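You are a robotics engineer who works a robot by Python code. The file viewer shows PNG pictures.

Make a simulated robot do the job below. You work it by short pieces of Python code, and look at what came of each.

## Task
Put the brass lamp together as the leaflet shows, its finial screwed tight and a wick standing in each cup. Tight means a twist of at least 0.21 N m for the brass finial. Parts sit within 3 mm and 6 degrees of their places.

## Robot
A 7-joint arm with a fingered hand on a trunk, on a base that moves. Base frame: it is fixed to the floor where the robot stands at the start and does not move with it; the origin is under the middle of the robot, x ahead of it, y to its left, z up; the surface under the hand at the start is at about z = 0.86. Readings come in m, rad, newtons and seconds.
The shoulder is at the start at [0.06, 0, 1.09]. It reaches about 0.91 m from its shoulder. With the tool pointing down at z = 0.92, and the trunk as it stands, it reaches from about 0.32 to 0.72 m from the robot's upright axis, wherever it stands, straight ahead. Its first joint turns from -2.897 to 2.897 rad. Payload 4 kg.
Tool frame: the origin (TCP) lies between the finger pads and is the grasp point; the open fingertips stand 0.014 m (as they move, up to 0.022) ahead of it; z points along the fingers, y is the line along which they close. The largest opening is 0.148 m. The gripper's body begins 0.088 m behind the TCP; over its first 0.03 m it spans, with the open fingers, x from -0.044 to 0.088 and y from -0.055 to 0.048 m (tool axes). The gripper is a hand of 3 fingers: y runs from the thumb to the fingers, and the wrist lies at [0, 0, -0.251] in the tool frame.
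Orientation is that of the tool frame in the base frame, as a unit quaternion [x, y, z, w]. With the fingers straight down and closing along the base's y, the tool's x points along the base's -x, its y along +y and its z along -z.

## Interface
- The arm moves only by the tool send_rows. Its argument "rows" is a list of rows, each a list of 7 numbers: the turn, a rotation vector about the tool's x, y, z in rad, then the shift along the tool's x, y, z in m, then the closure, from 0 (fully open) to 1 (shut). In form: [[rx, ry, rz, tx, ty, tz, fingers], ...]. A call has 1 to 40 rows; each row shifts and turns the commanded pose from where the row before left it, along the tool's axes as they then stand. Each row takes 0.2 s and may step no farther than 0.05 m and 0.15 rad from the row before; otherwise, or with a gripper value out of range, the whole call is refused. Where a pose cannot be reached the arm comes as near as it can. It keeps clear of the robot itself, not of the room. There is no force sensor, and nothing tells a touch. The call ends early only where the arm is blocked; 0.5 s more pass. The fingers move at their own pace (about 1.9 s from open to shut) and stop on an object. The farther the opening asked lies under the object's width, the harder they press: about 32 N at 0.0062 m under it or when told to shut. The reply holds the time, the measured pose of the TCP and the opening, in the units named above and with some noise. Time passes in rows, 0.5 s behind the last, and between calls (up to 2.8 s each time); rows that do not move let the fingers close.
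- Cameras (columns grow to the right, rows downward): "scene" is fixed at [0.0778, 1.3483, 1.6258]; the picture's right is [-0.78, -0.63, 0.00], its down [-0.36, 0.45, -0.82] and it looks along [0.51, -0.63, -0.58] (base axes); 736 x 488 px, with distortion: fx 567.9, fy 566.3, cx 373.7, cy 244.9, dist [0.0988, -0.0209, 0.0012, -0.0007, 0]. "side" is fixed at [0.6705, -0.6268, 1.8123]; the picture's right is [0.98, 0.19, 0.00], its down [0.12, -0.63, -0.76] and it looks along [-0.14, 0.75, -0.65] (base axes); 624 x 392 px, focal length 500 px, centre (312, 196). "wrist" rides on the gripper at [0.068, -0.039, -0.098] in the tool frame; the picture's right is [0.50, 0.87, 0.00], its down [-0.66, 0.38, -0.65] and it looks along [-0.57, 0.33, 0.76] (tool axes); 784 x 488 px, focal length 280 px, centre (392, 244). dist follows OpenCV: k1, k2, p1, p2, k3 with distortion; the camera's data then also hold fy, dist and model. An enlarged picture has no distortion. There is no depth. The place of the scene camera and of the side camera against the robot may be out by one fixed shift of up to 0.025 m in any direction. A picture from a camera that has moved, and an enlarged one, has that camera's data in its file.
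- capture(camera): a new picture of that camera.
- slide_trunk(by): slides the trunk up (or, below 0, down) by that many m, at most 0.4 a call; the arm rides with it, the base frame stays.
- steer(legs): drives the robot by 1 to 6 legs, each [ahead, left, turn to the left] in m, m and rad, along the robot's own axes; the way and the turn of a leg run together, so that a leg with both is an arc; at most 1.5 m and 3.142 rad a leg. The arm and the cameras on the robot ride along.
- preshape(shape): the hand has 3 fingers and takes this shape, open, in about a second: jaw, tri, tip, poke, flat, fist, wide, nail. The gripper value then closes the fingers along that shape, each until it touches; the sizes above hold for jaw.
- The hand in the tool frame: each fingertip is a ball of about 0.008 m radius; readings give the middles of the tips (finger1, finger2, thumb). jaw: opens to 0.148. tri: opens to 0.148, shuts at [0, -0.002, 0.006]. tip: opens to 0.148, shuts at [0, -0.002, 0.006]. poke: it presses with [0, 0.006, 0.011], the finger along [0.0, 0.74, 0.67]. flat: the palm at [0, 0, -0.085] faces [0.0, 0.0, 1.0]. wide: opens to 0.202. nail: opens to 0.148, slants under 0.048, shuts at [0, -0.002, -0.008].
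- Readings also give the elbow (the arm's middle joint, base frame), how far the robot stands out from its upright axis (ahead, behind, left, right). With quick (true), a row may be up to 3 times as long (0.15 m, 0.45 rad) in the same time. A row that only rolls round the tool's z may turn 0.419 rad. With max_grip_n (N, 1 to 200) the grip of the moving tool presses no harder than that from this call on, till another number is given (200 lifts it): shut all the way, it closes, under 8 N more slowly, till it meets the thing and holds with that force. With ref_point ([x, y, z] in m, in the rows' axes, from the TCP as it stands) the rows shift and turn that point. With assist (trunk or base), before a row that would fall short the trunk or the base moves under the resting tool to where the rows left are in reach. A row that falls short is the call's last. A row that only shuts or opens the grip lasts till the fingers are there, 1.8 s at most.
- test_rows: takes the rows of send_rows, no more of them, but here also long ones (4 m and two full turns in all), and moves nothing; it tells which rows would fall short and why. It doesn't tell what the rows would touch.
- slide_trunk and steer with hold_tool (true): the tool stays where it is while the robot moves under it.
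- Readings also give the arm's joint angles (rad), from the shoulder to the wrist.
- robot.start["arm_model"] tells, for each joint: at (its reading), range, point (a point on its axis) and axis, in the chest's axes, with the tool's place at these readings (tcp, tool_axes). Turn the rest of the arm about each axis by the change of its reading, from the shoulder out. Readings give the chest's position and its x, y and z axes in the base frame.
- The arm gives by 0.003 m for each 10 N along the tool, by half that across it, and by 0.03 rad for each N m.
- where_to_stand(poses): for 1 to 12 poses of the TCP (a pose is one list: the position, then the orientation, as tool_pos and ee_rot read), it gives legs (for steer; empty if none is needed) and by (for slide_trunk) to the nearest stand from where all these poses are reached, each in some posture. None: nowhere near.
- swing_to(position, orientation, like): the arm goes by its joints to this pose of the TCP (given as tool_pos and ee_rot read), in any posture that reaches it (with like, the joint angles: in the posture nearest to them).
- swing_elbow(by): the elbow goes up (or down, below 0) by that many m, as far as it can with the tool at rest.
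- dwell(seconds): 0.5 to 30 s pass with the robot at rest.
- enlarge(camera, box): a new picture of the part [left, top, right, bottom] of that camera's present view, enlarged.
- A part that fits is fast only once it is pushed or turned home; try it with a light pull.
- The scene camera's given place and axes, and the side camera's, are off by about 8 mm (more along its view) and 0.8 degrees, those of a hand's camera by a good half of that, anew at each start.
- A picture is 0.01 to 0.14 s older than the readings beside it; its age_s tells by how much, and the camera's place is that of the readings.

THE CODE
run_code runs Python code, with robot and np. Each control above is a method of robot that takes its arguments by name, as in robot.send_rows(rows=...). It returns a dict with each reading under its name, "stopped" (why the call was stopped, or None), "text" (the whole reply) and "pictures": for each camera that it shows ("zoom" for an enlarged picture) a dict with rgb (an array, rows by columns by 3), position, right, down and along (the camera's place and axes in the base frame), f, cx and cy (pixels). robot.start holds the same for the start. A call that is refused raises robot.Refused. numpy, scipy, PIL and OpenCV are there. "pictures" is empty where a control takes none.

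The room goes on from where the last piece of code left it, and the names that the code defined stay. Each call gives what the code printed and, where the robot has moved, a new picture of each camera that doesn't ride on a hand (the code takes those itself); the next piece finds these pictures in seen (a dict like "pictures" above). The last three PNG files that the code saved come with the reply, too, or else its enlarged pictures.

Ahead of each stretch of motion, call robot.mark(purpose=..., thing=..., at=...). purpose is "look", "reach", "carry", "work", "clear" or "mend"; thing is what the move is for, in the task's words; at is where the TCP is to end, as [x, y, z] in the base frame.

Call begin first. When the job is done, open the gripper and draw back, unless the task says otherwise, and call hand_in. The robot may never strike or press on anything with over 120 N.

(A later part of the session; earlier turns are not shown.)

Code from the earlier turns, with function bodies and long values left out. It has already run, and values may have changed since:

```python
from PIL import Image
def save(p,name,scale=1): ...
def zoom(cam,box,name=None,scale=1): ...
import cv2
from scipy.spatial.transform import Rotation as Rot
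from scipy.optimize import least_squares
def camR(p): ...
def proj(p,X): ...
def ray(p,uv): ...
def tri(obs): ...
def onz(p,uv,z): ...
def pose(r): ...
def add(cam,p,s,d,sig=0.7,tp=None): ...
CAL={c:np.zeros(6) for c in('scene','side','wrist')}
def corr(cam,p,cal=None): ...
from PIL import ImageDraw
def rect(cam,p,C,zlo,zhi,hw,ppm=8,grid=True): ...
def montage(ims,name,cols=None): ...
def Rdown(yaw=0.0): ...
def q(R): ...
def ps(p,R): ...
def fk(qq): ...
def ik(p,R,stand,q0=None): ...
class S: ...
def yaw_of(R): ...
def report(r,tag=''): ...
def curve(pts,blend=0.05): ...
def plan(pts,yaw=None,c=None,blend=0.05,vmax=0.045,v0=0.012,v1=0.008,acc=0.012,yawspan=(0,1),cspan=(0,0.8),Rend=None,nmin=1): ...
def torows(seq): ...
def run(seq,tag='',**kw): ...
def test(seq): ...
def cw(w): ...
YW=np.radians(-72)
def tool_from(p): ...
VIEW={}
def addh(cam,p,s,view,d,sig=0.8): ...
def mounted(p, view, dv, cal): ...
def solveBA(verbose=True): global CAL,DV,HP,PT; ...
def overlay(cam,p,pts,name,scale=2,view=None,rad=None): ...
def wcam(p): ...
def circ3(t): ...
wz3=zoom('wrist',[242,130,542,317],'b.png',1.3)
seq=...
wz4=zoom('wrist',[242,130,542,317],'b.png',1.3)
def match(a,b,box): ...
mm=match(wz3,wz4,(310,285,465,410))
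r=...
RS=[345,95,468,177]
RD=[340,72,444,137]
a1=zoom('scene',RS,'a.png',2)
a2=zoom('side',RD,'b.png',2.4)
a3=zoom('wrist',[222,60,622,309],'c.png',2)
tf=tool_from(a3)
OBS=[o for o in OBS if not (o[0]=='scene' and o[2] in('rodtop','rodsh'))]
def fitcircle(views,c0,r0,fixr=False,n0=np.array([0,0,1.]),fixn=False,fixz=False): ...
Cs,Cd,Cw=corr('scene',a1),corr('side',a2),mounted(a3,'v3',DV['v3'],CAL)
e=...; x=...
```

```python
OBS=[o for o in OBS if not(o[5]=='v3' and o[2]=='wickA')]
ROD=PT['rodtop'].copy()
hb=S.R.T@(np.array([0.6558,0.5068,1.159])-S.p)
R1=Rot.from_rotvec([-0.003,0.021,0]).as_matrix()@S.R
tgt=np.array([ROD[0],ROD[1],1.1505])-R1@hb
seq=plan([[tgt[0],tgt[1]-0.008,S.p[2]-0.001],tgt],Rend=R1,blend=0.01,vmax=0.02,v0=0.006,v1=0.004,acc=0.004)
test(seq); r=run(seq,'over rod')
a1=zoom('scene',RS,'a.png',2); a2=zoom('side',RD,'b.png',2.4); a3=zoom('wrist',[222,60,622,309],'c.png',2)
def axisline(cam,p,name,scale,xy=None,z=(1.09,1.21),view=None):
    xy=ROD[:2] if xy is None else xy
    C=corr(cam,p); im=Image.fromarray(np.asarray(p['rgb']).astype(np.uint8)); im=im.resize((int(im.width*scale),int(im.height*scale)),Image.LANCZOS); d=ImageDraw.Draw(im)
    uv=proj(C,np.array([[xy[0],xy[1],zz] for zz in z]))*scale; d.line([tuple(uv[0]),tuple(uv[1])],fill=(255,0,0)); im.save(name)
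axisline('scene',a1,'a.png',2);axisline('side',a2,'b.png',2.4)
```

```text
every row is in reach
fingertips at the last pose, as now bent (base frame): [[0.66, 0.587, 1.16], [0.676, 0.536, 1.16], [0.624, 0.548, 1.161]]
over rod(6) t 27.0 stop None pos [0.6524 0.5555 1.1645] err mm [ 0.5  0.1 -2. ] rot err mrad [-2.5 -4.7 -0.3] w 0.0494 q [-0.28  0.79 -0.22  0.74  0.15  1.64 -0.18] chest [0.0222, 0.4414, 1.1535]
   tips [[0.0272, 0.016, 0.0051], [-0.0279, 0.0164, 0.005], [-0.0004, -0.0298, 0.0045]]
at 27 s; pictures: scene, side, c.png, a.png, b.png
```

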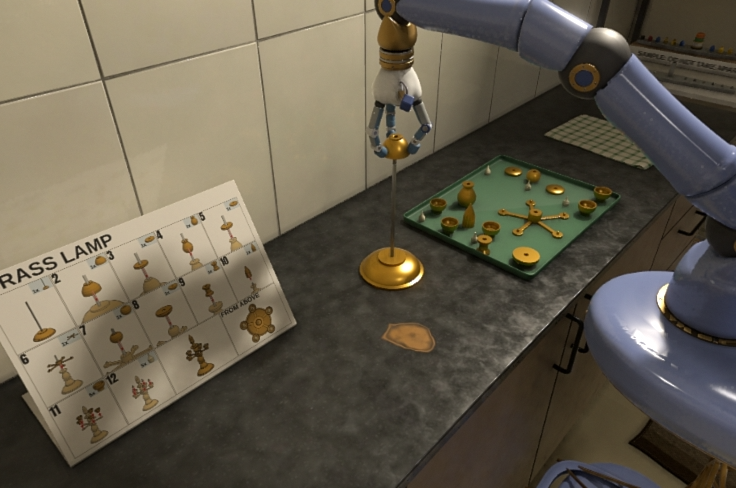

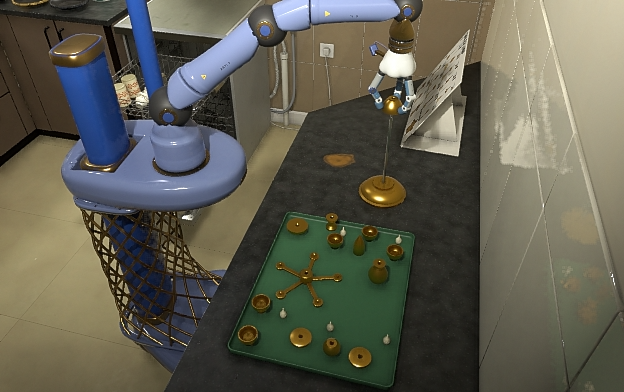

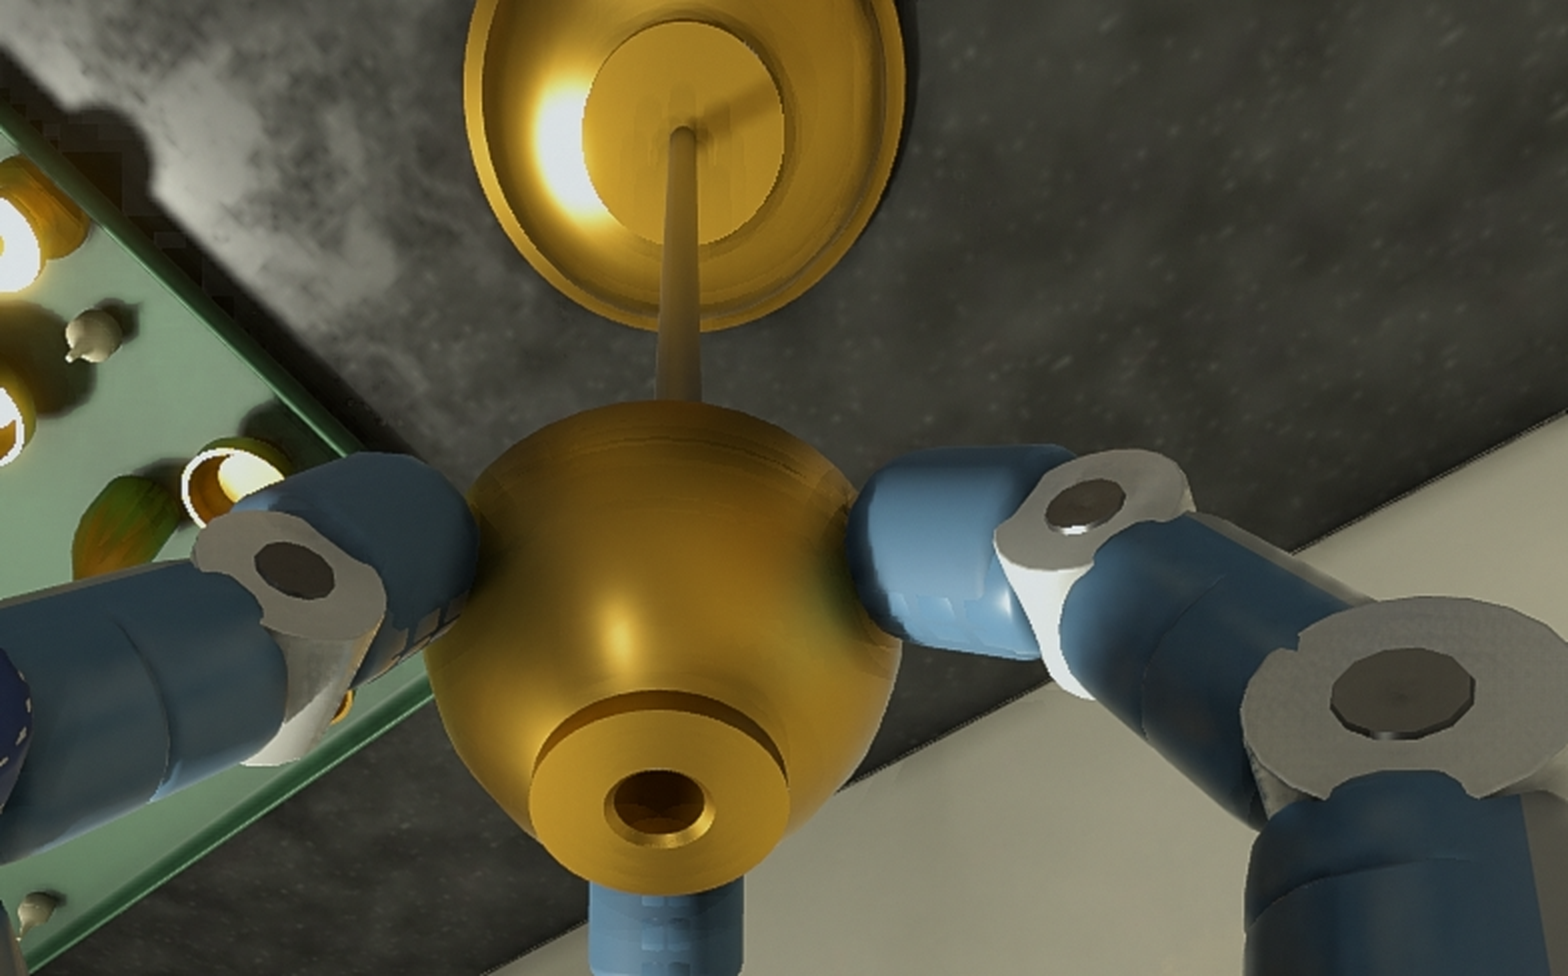

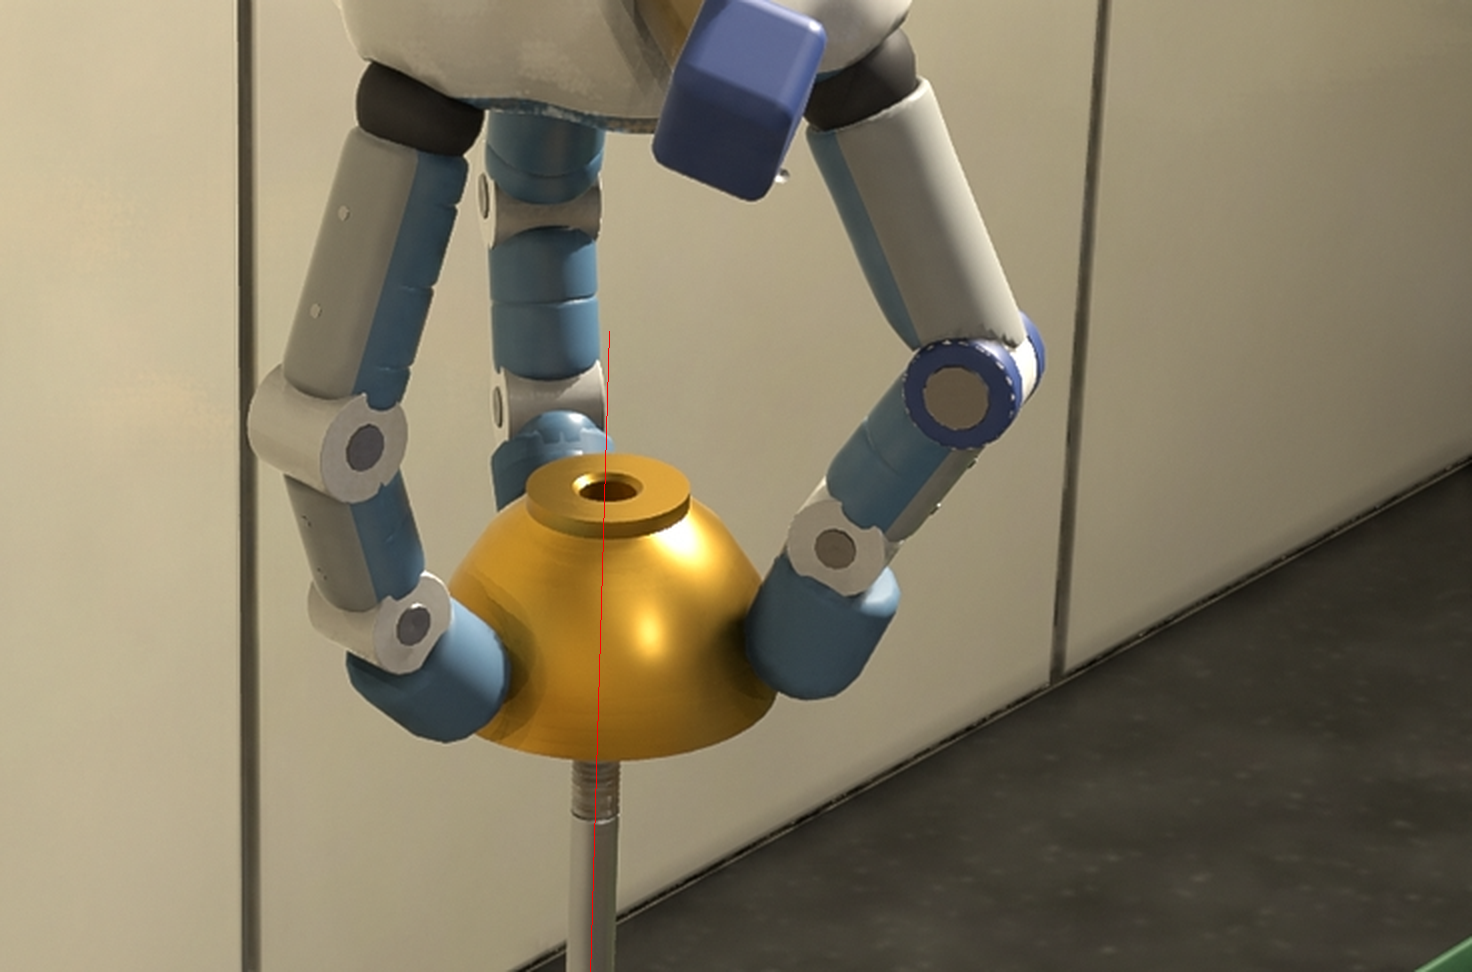

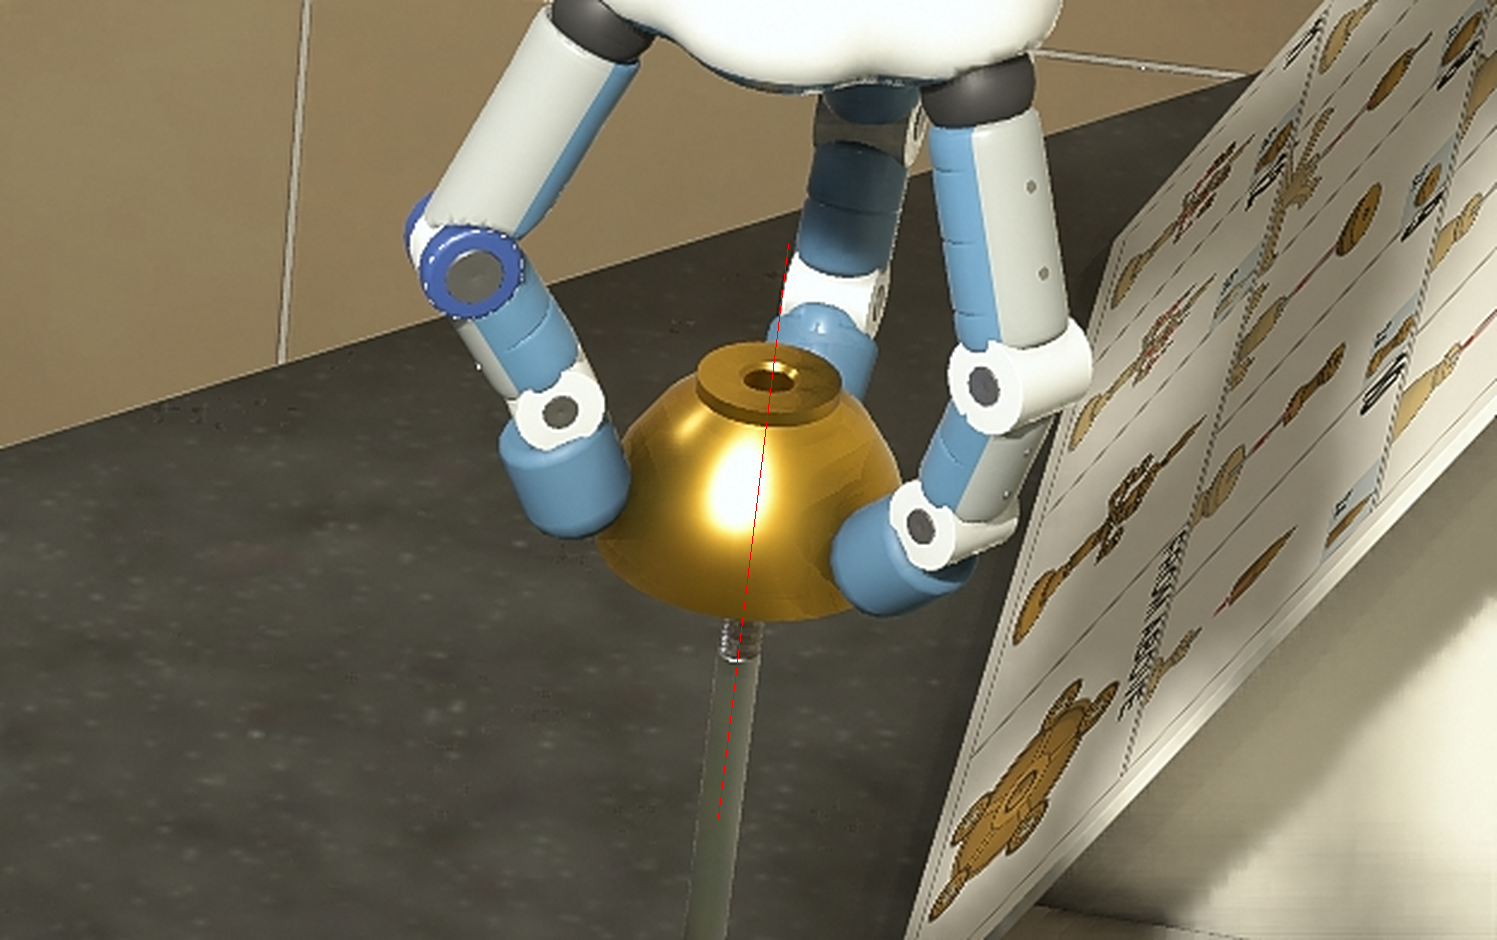

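```python
p0=S.p+[0.0005,0.0004,0]
r=run([(p0-[0,0,z],S.R,S.c) for z in (0.002,0.005,0.008,0.011,0.015,0.020)],'enter')
a1=zoom('scene',RS,'a.png',2); a3b=zoom('wrist',[222,60,622,309],'c.png',1.3)
print(match(a3,a3b,(270,340,390,445)))
axisline('scene',a1,'a.png',1.5)
```

```text
enter(6) t 28.7 stop None pos [0.654  0.5576 1.1463] err mm [ 1.6  1.8 -0.2] rot err mrad [-2.5 -4.7 -0.3] w 0.0494 q [-0.29  0.78 -0.22  0.82  0.15  1.57 -0.18] chest [0.0224, 0.4415, 1.1535]
   tips [[0.0258, 0.017, 0.0047], [-0.0279, 0.0164, 0.005], [-0.0003, -0.0307, 0.0053]]
(-1, 0, 0.98)
at 29 s; pictures: scene, side, c.png, a.png
```

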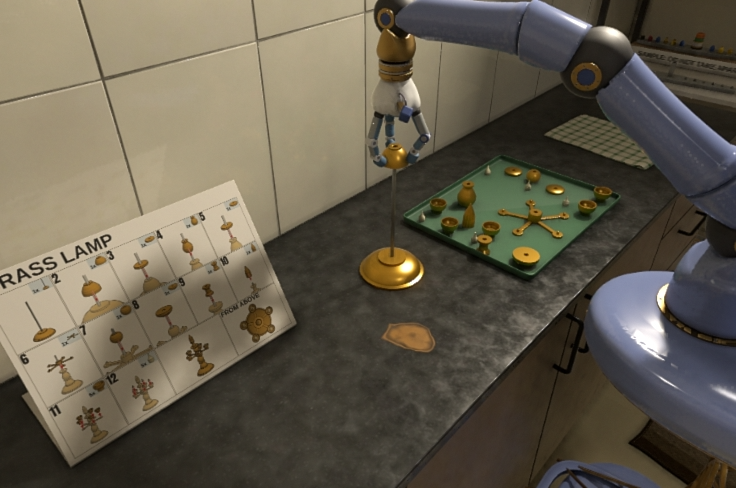

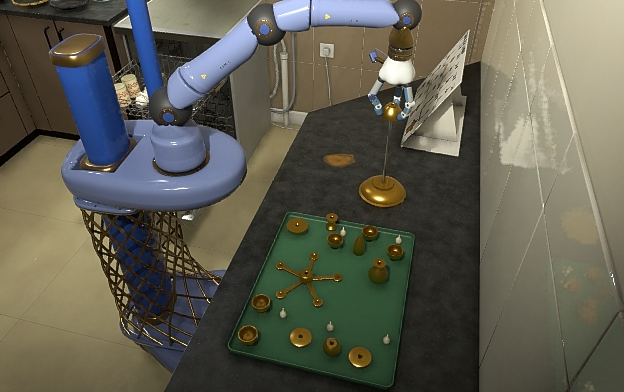

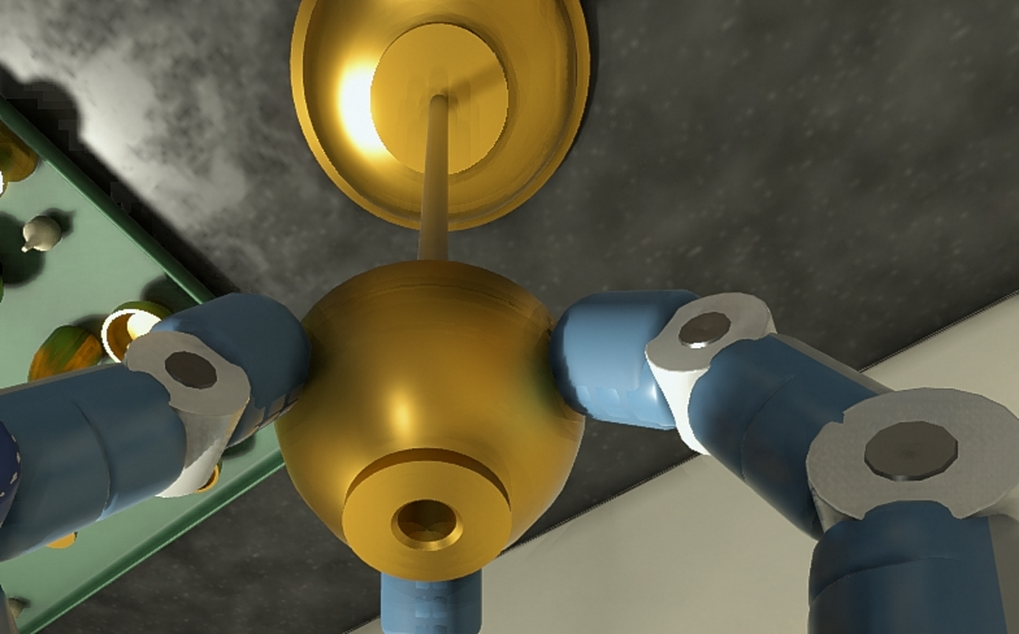

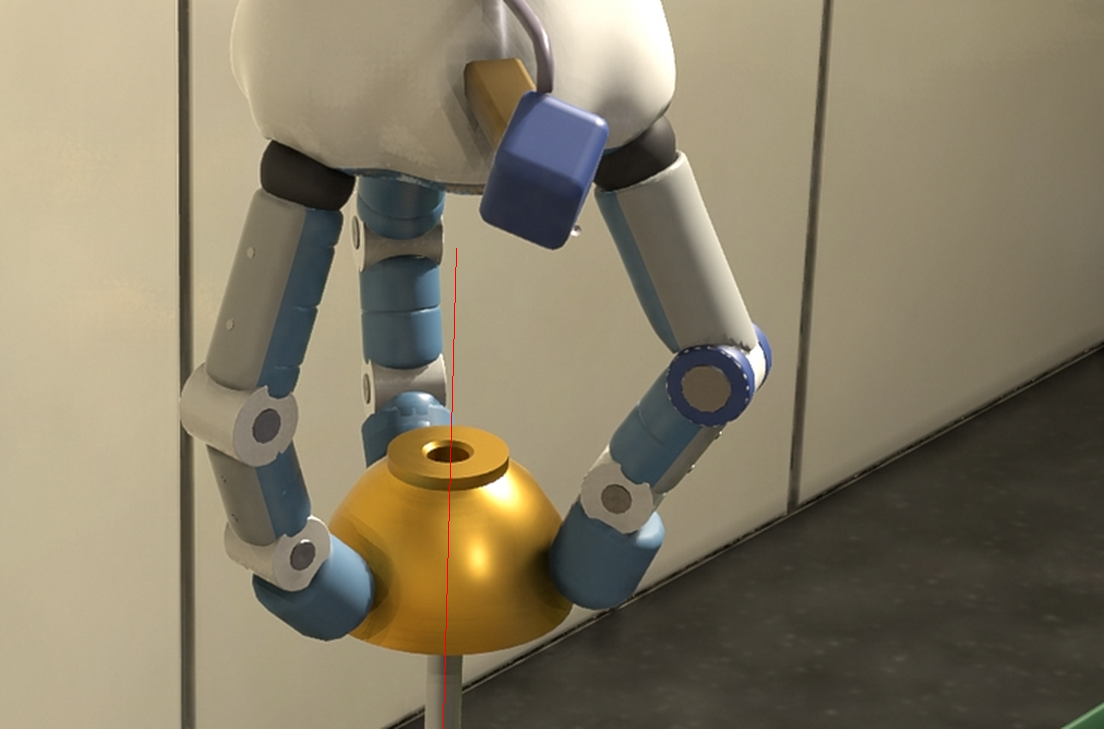

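```python
seq=plan([[S.p[0]-0.0003,S.p[1]-0.0004,S.p[2]-0.008],[S.p[0]-0.0003,S.p[1]-0.0004,1.068]],blend=0.003,vmax=0.012,v0=0.005,v1=0.004,acc=0.003)
r=run(seq,'down rod')
a1=zoom('scene',[330,115,460,202],'a.png',1.5); a3b=zoom('wrist',[222,60,622,309],'c.png',1.3)
print(match(a3,a3b,(270,340,390,445)))
axisline('scene',a1,'a.png',1.5,z=(0.95,1.16))
```

```text
down rod(9) t 30.7 stop None pos [0.6533 0.5566 1.0659] err mm [ 1.2  1.2 -2.1] rot err mrad [-2.4 -4.7  2.5] w 0.0489 q [-0.3   0.8  -0.2   1.04  0.14  1.34 -0.19] chest [0.0224, 0.4415, 1.1534]
   tips [[0.0272, 0.0161, 0.0046], [-0.0279, 0.0164, 0.005], [-0.0003, -0.0307, 0.0053]]
(-1, -2, 0.78)
at 31 s; pictures: scene, side, c.png, a.png
```

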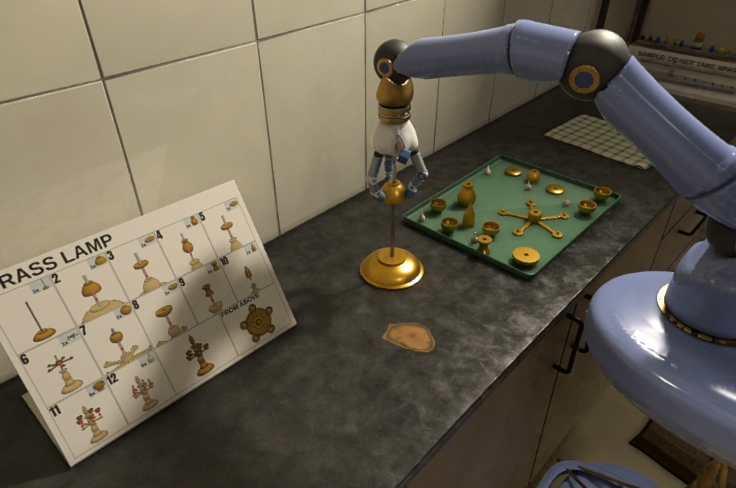

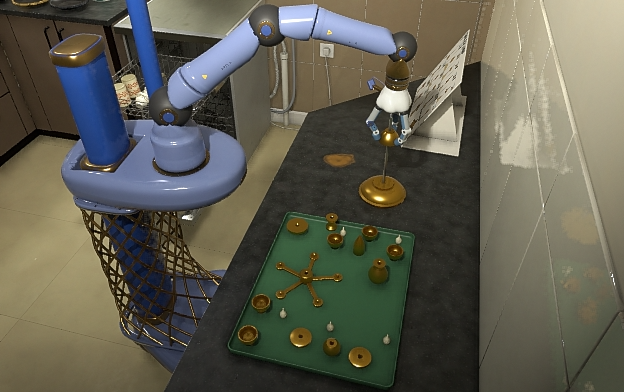

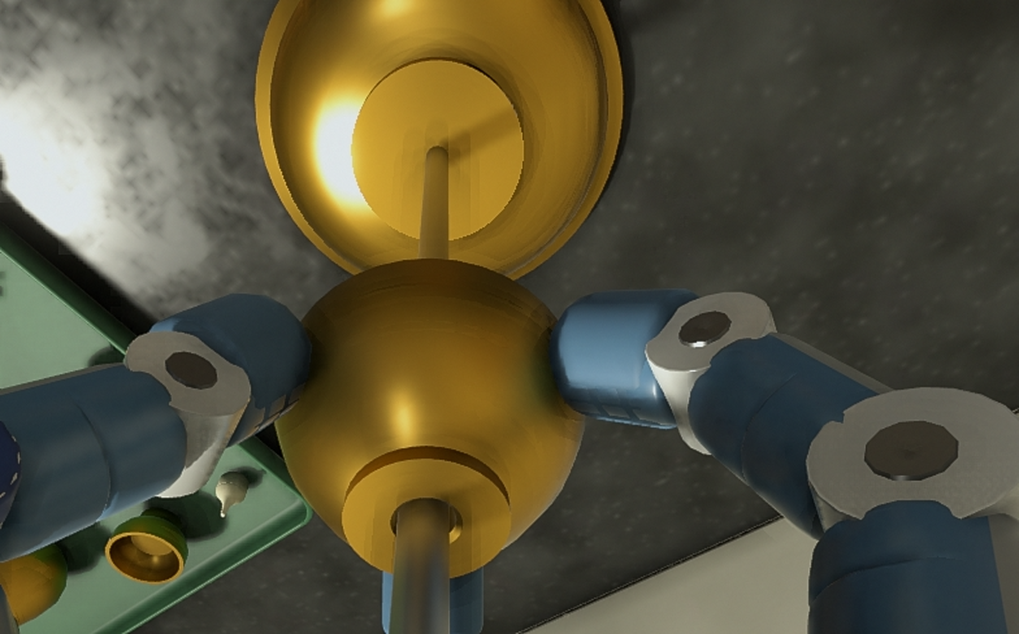

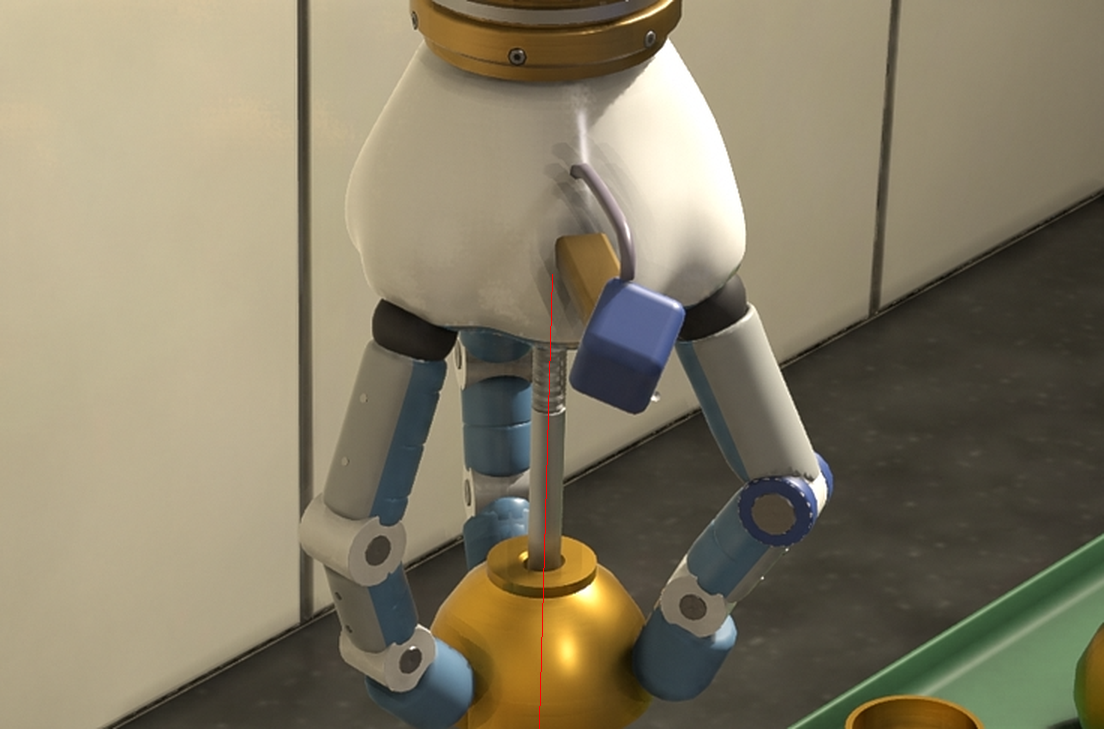

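```python
robot.mark(purpose='clear',thing='dome (step 2)',at=[0.653,0.556,1.17])
r=run([(S.p,S.R,cw(0.062))],'release')
a1=zoom('scene',[330,205,460,292],'a.png',1.5)
def leave_rod(target,hover,yaw,c,ztop=1.187):
    t=np.array(target,float)
    v=t[:2]-S.p[:2]; v/=np.linalg.norm(v)
    return plan([[S.p[0],S.p[1],ztop],[S.p[0]+v[0]*0.09,S.p[1]+v[1]*0.09,ztop-0.01],[t[0],t[1],hover+0.06],[t[0],t[1],hover]],yaw=yaw,c=c,blend=[0.022,0.04,0.06],vmax=0.047,v0=0.015,v1=0.008,acc=0.012,yawspan=(0.3,0.9),cspan=(0.3,0.7))
d=PT['ringB']
seq=leave_rod([d[0]-0.0008,d[1]-0.0008],0.905,YW,cw(0.060))
for s_ in seq[:9]: print(np.round(s_[0],3))
test(seq)
```

```text
release(1) t 31.9 stop None pos [0.6534 0.5567 1.0657] err mm [ 1.3  1.3 -2.3] rot err mrad [-2.5 -4.7 -0.3] w 0.0611 q [-0.3   0.8  -0.2   1.04  0.14  1.34 -0.19] chest [0.0222, 0.4415, 1.1535]
   tips [[0.0325, 0.0191, 0.0061], [-0.0327, 0.0193, 0.0059], [-0.0001, -0.0379, 0.0064]]
[0.652 0.555 1.089]
[0.652 0.555 1.122]
[0.652 0.555 1.166]
[0.644 0.523 1.183]
[0.633 0.478 1.176]
[0.623 0.436 1.162]
[0.613 0.395 1.143]
[0.603 0.354 1.125]
[0.593 0.313 1.106]
every row is in reach
fingertips at the last pose, as now bent (base frame): [[0.529, 0.047, 0.898], [0.55, -0.016, 0.898], [0.485, -0.002, 0.898]]
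at 32 s; pictures: scene, side, a.png
```

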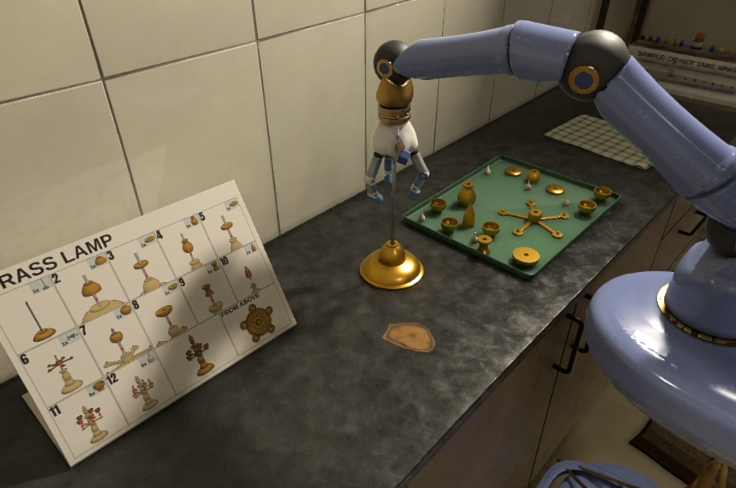

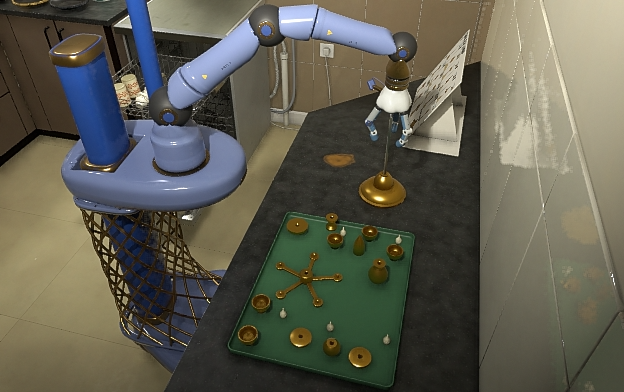

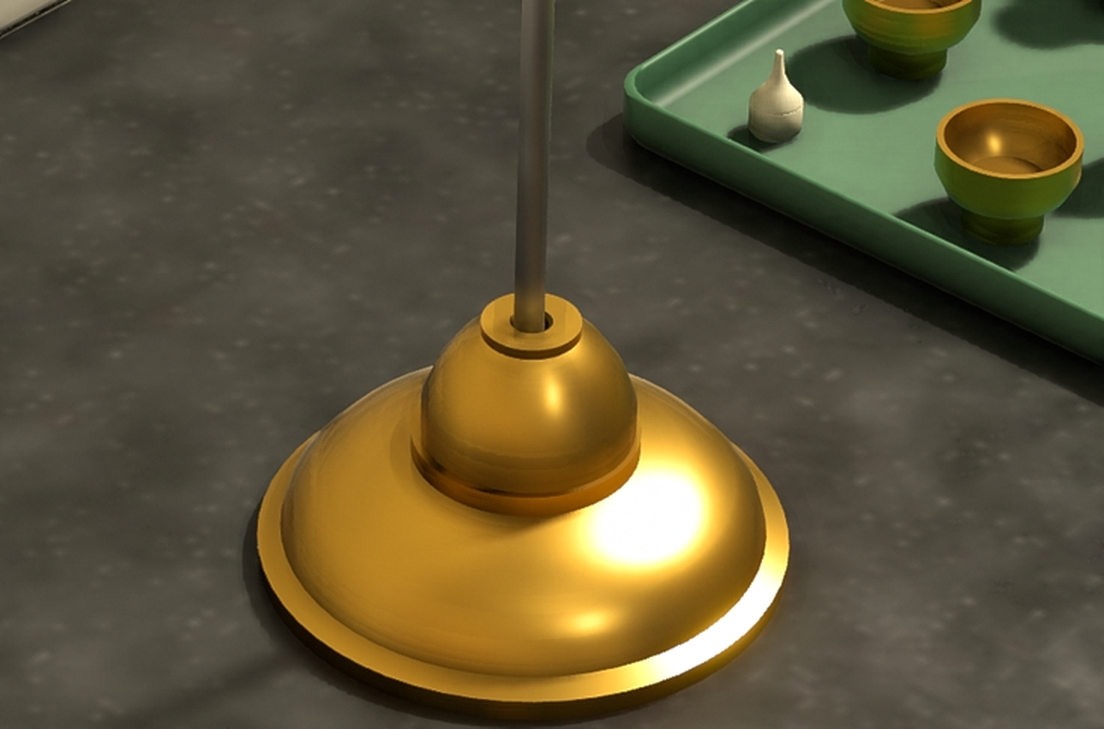

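```python
robot.mark(purpose='reach',thing='ring (step 3)',at=[float(d[0]),float(d[1]),0.880])
seq=[(p,Rdown(YW) if i>5 else (S.R@Rot.from_rotvec(Rot.from_matrix(S.R.T@Rdown(YW)).as_rotvec()*max(0,i-2)/4).as_matrix()),c) for i,(p,R,c) in enumerate(seq)]
r=run(seq,'over ringB')
WZ=[242,110,542,297]
def pred(p,X,scale):
    return np.round(proj(wcam(p),S.R.T@(np.array(X)-S.p))[0]*scale,1)
wz=zoom('wrist',WZ,'a.png',2); print('predicted hole',pred(wz,PT['ringB'],2),'ball',pred(wz,PT['ball'],2),'wickD',pred(wz,PT['wickD'],2))
a1=zoom('scene',RS); a2=zoom('side',RD)
montage([rect('scene',a1,ROD,1.11,1.15,0.012,16),rect('side',a2,ROD,1.11,1.15,0.012,16)],'b.png')
h1=zoom('scene',[495,140,618,222],'c.png',2)
```

```text
over ringB(19) t 36.2 stop None pos [0.5211 0.0098 0.9031] err mm [ 1.6  1.8 -1.9] rot err mrad [-4.4  0.7  1.3] w 0.0604 q [ 0.66  1.09 -0.25  1.    0.25  1.08 -1.22] chest [0.0238, 0.4403, 1.1512]
   tips [[0.0325, 0.0191, 0.0061], [-0.0327, 0.0193, 0.0059], [-0.0001, -0.0379, 0.0064]]
predicted hole [785.2 478.5] ball [1084.7 1044.5] wickD [1473.2  750.5]
at 36 s; pictures: scene, side, a.png, b.png, c.png
```

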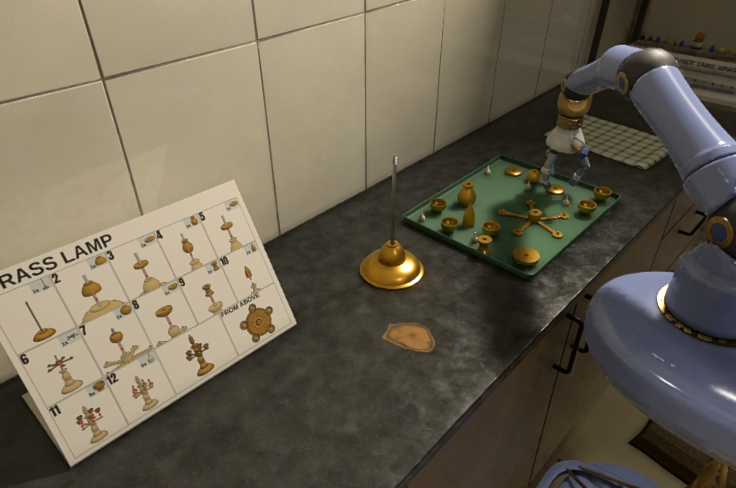

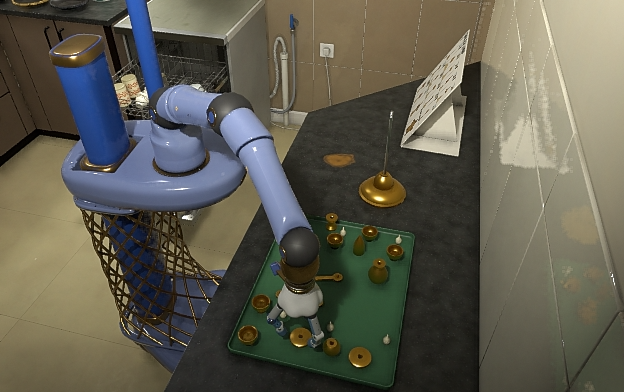

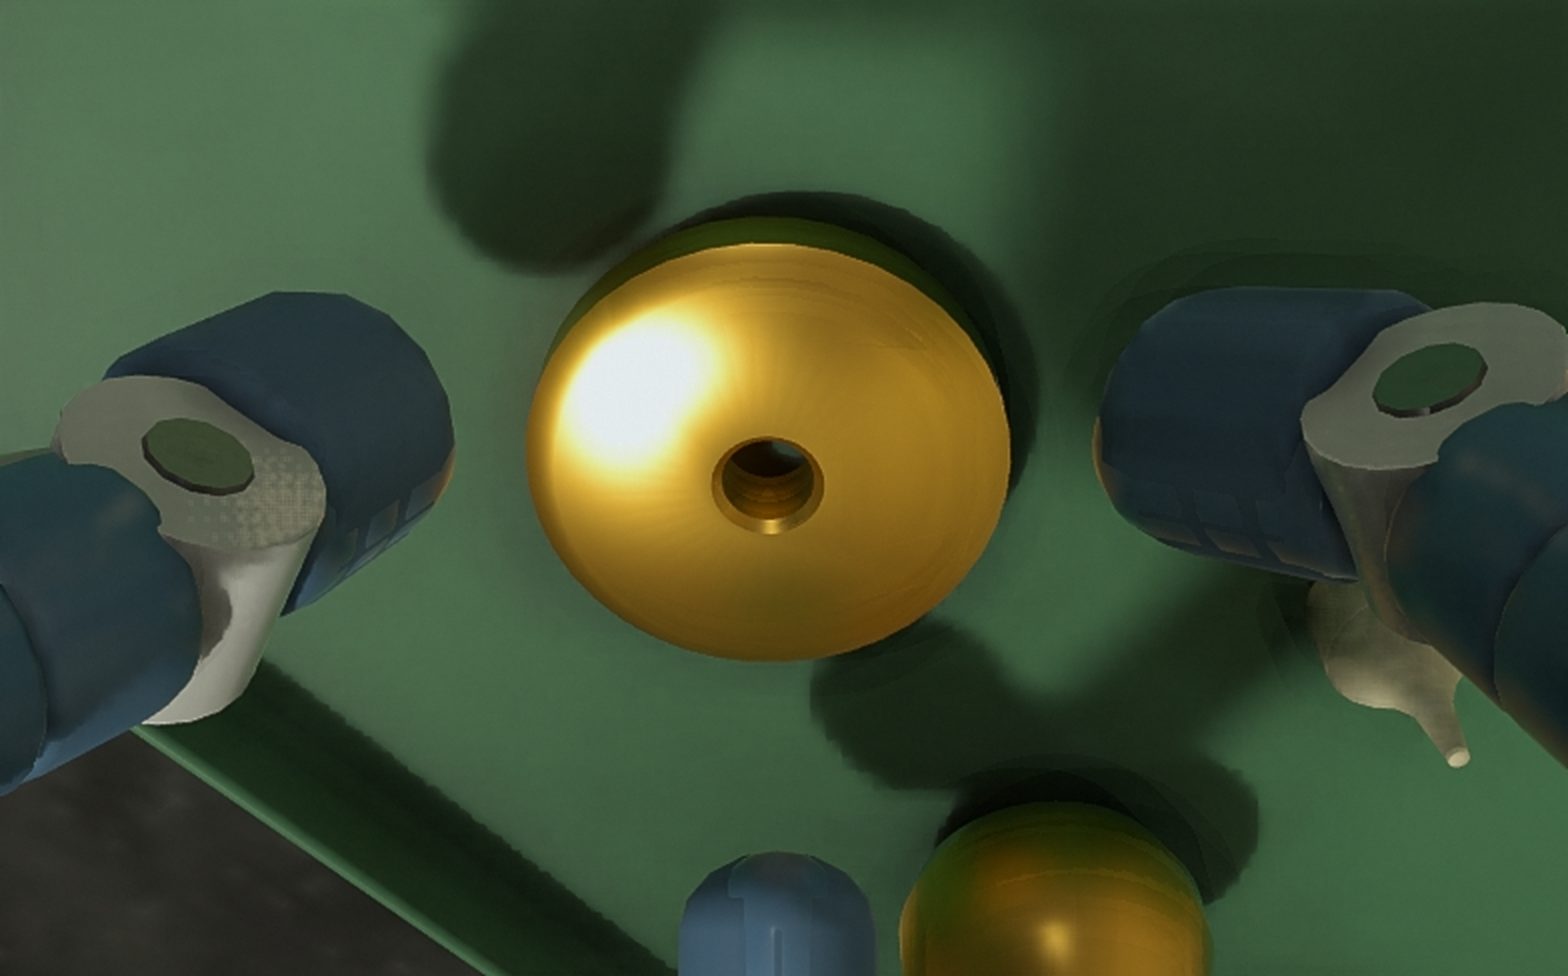

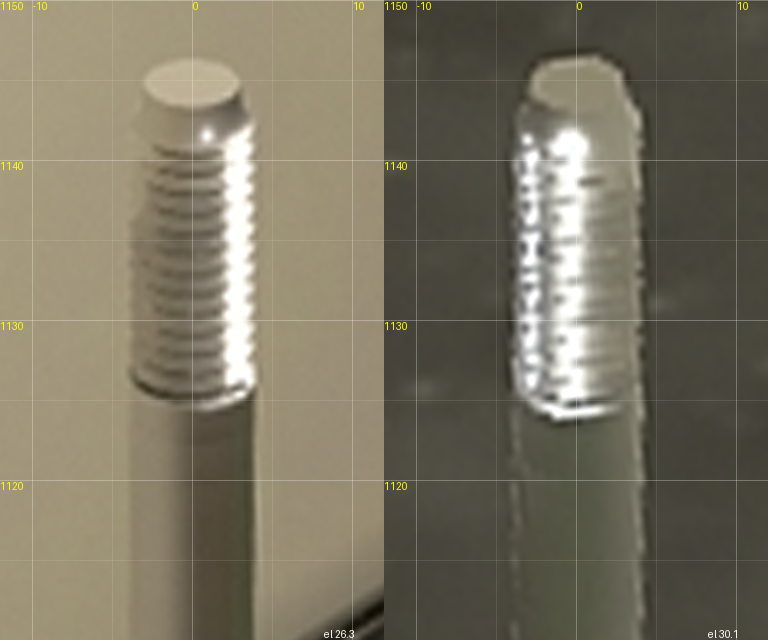

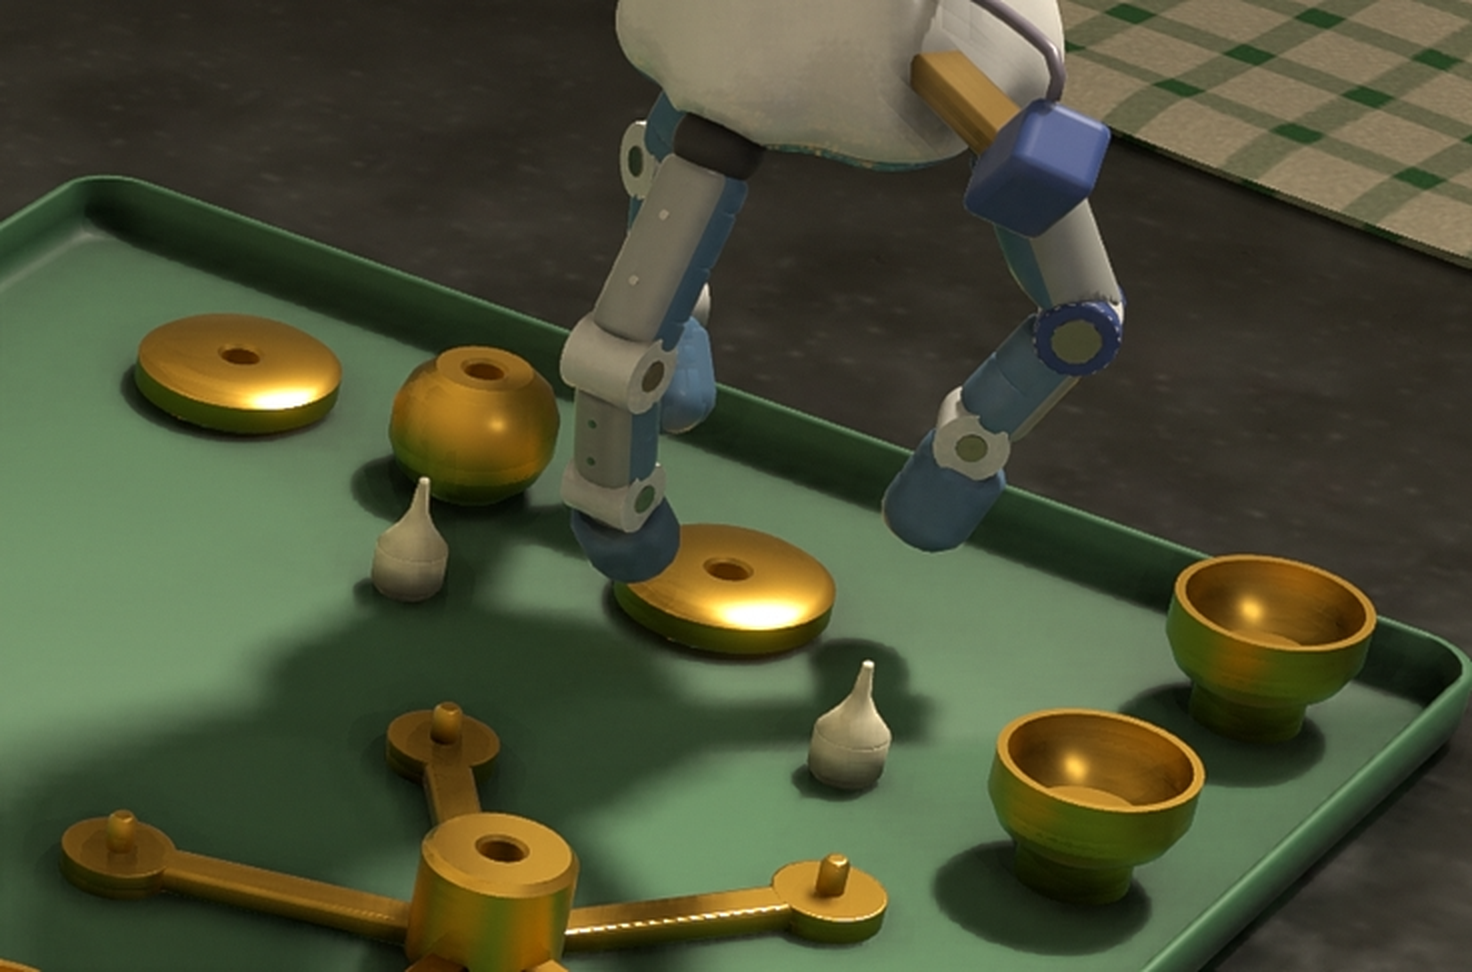

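```python
def locate(p,obs,scale,sz=0.0008):
    C=wcam(p); pr,Rr=pose(S.last); tf=tool_from(p)
    R=Rot.from_matrix([Rr,tf[1],S.R]).mean().as_matrix(); p0=(pr+tf[0]+S.p)/3
    def f(x):
        out=[]; R2=Rot.from_rotvec(x[3:]).as_matrix()@R
        for X,uv in obs: out+=list((proj(C,R2.T@(np.array(X)-x[:3]))[0]-np.array(uv)/scale)/1.0)
        return np.r_[out,(x[:2]-p0[:2])/0.002,(x[2]-p0[2])/sz,x[3:]/0.002]
    s=least_squares(f,np.r_[p0,0,0,0],x_scale=0.001); off=s.x[:3]-S.p
    print('tool',np.round(s.x[:3],4),'actual-cmd mm',np.round(off*1000,1),'prior',np.round((p0-S.p)*1000,1),'res',np.round(s.fun[:2*len(obs)],1)); return off
off=locate(wz,[(PT['ringB'],(768,485)),(PT['wickD'],(1458,757))],2)
d=PT['ringB']
r=run(plan([np.array([d[0],d[1],0.8802])-off],vmax=0.01,v0=0.007,v1=0.003,acc=0.003),'down')
wz=zoom('wrist',WZ,'a.png',1.3)
r=run([(S.p,S.R,cw(0.039))],'close')
wz2=zoom('wrist',WZ,'b.png',1.3)
h1=zoom('scene',[495,140,618,222],'c.png',2)
```

```text
tool [0.5204 0.0094 0.9044] actual-cmd mm [ 0.9  1.5 -0.6] prior [ 0.9  1.  -0.5] res [ 0.2 -0.4 -0.2  0.4]
down(4) t 37.4 stop None pos [0.5226 0.0078 0.8799] err mm [ 3.2  0.5 -0.9] rot err mrad [-4.4  0.7  1.3] w 0.0604 q [ 0.66  1.14 -0.25  0.98  0.26  1.04 -1.22] chest [0.024, 0.4401, 1.1512]
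   tips [[0.0325, 0.0191, 0.0061], [-0.0327, 0.0193, 0.0059], [-0.0001, -0.0379, 0.0064]]
close(1) t 38.5 stop None pos [0.5206 0.0084 0.8812] err mm [1.2 1.1 0.4] rot err mrad [-5.6 -0.9  1.3] w 0.0438 q [ 0.66  1.13 -0.25  0.98  0.26  1.05 -1.22] chest [0.0236, 0.4405, 1.1513]
   tips [[0.0232, 0.0132, 0.0043], [-0.0224, 0.0127, 0.0037], [0.0003, -0.0284, 0.0053]]
at 39 s; pictures: scene, side, a.png, b.png, c.png
```

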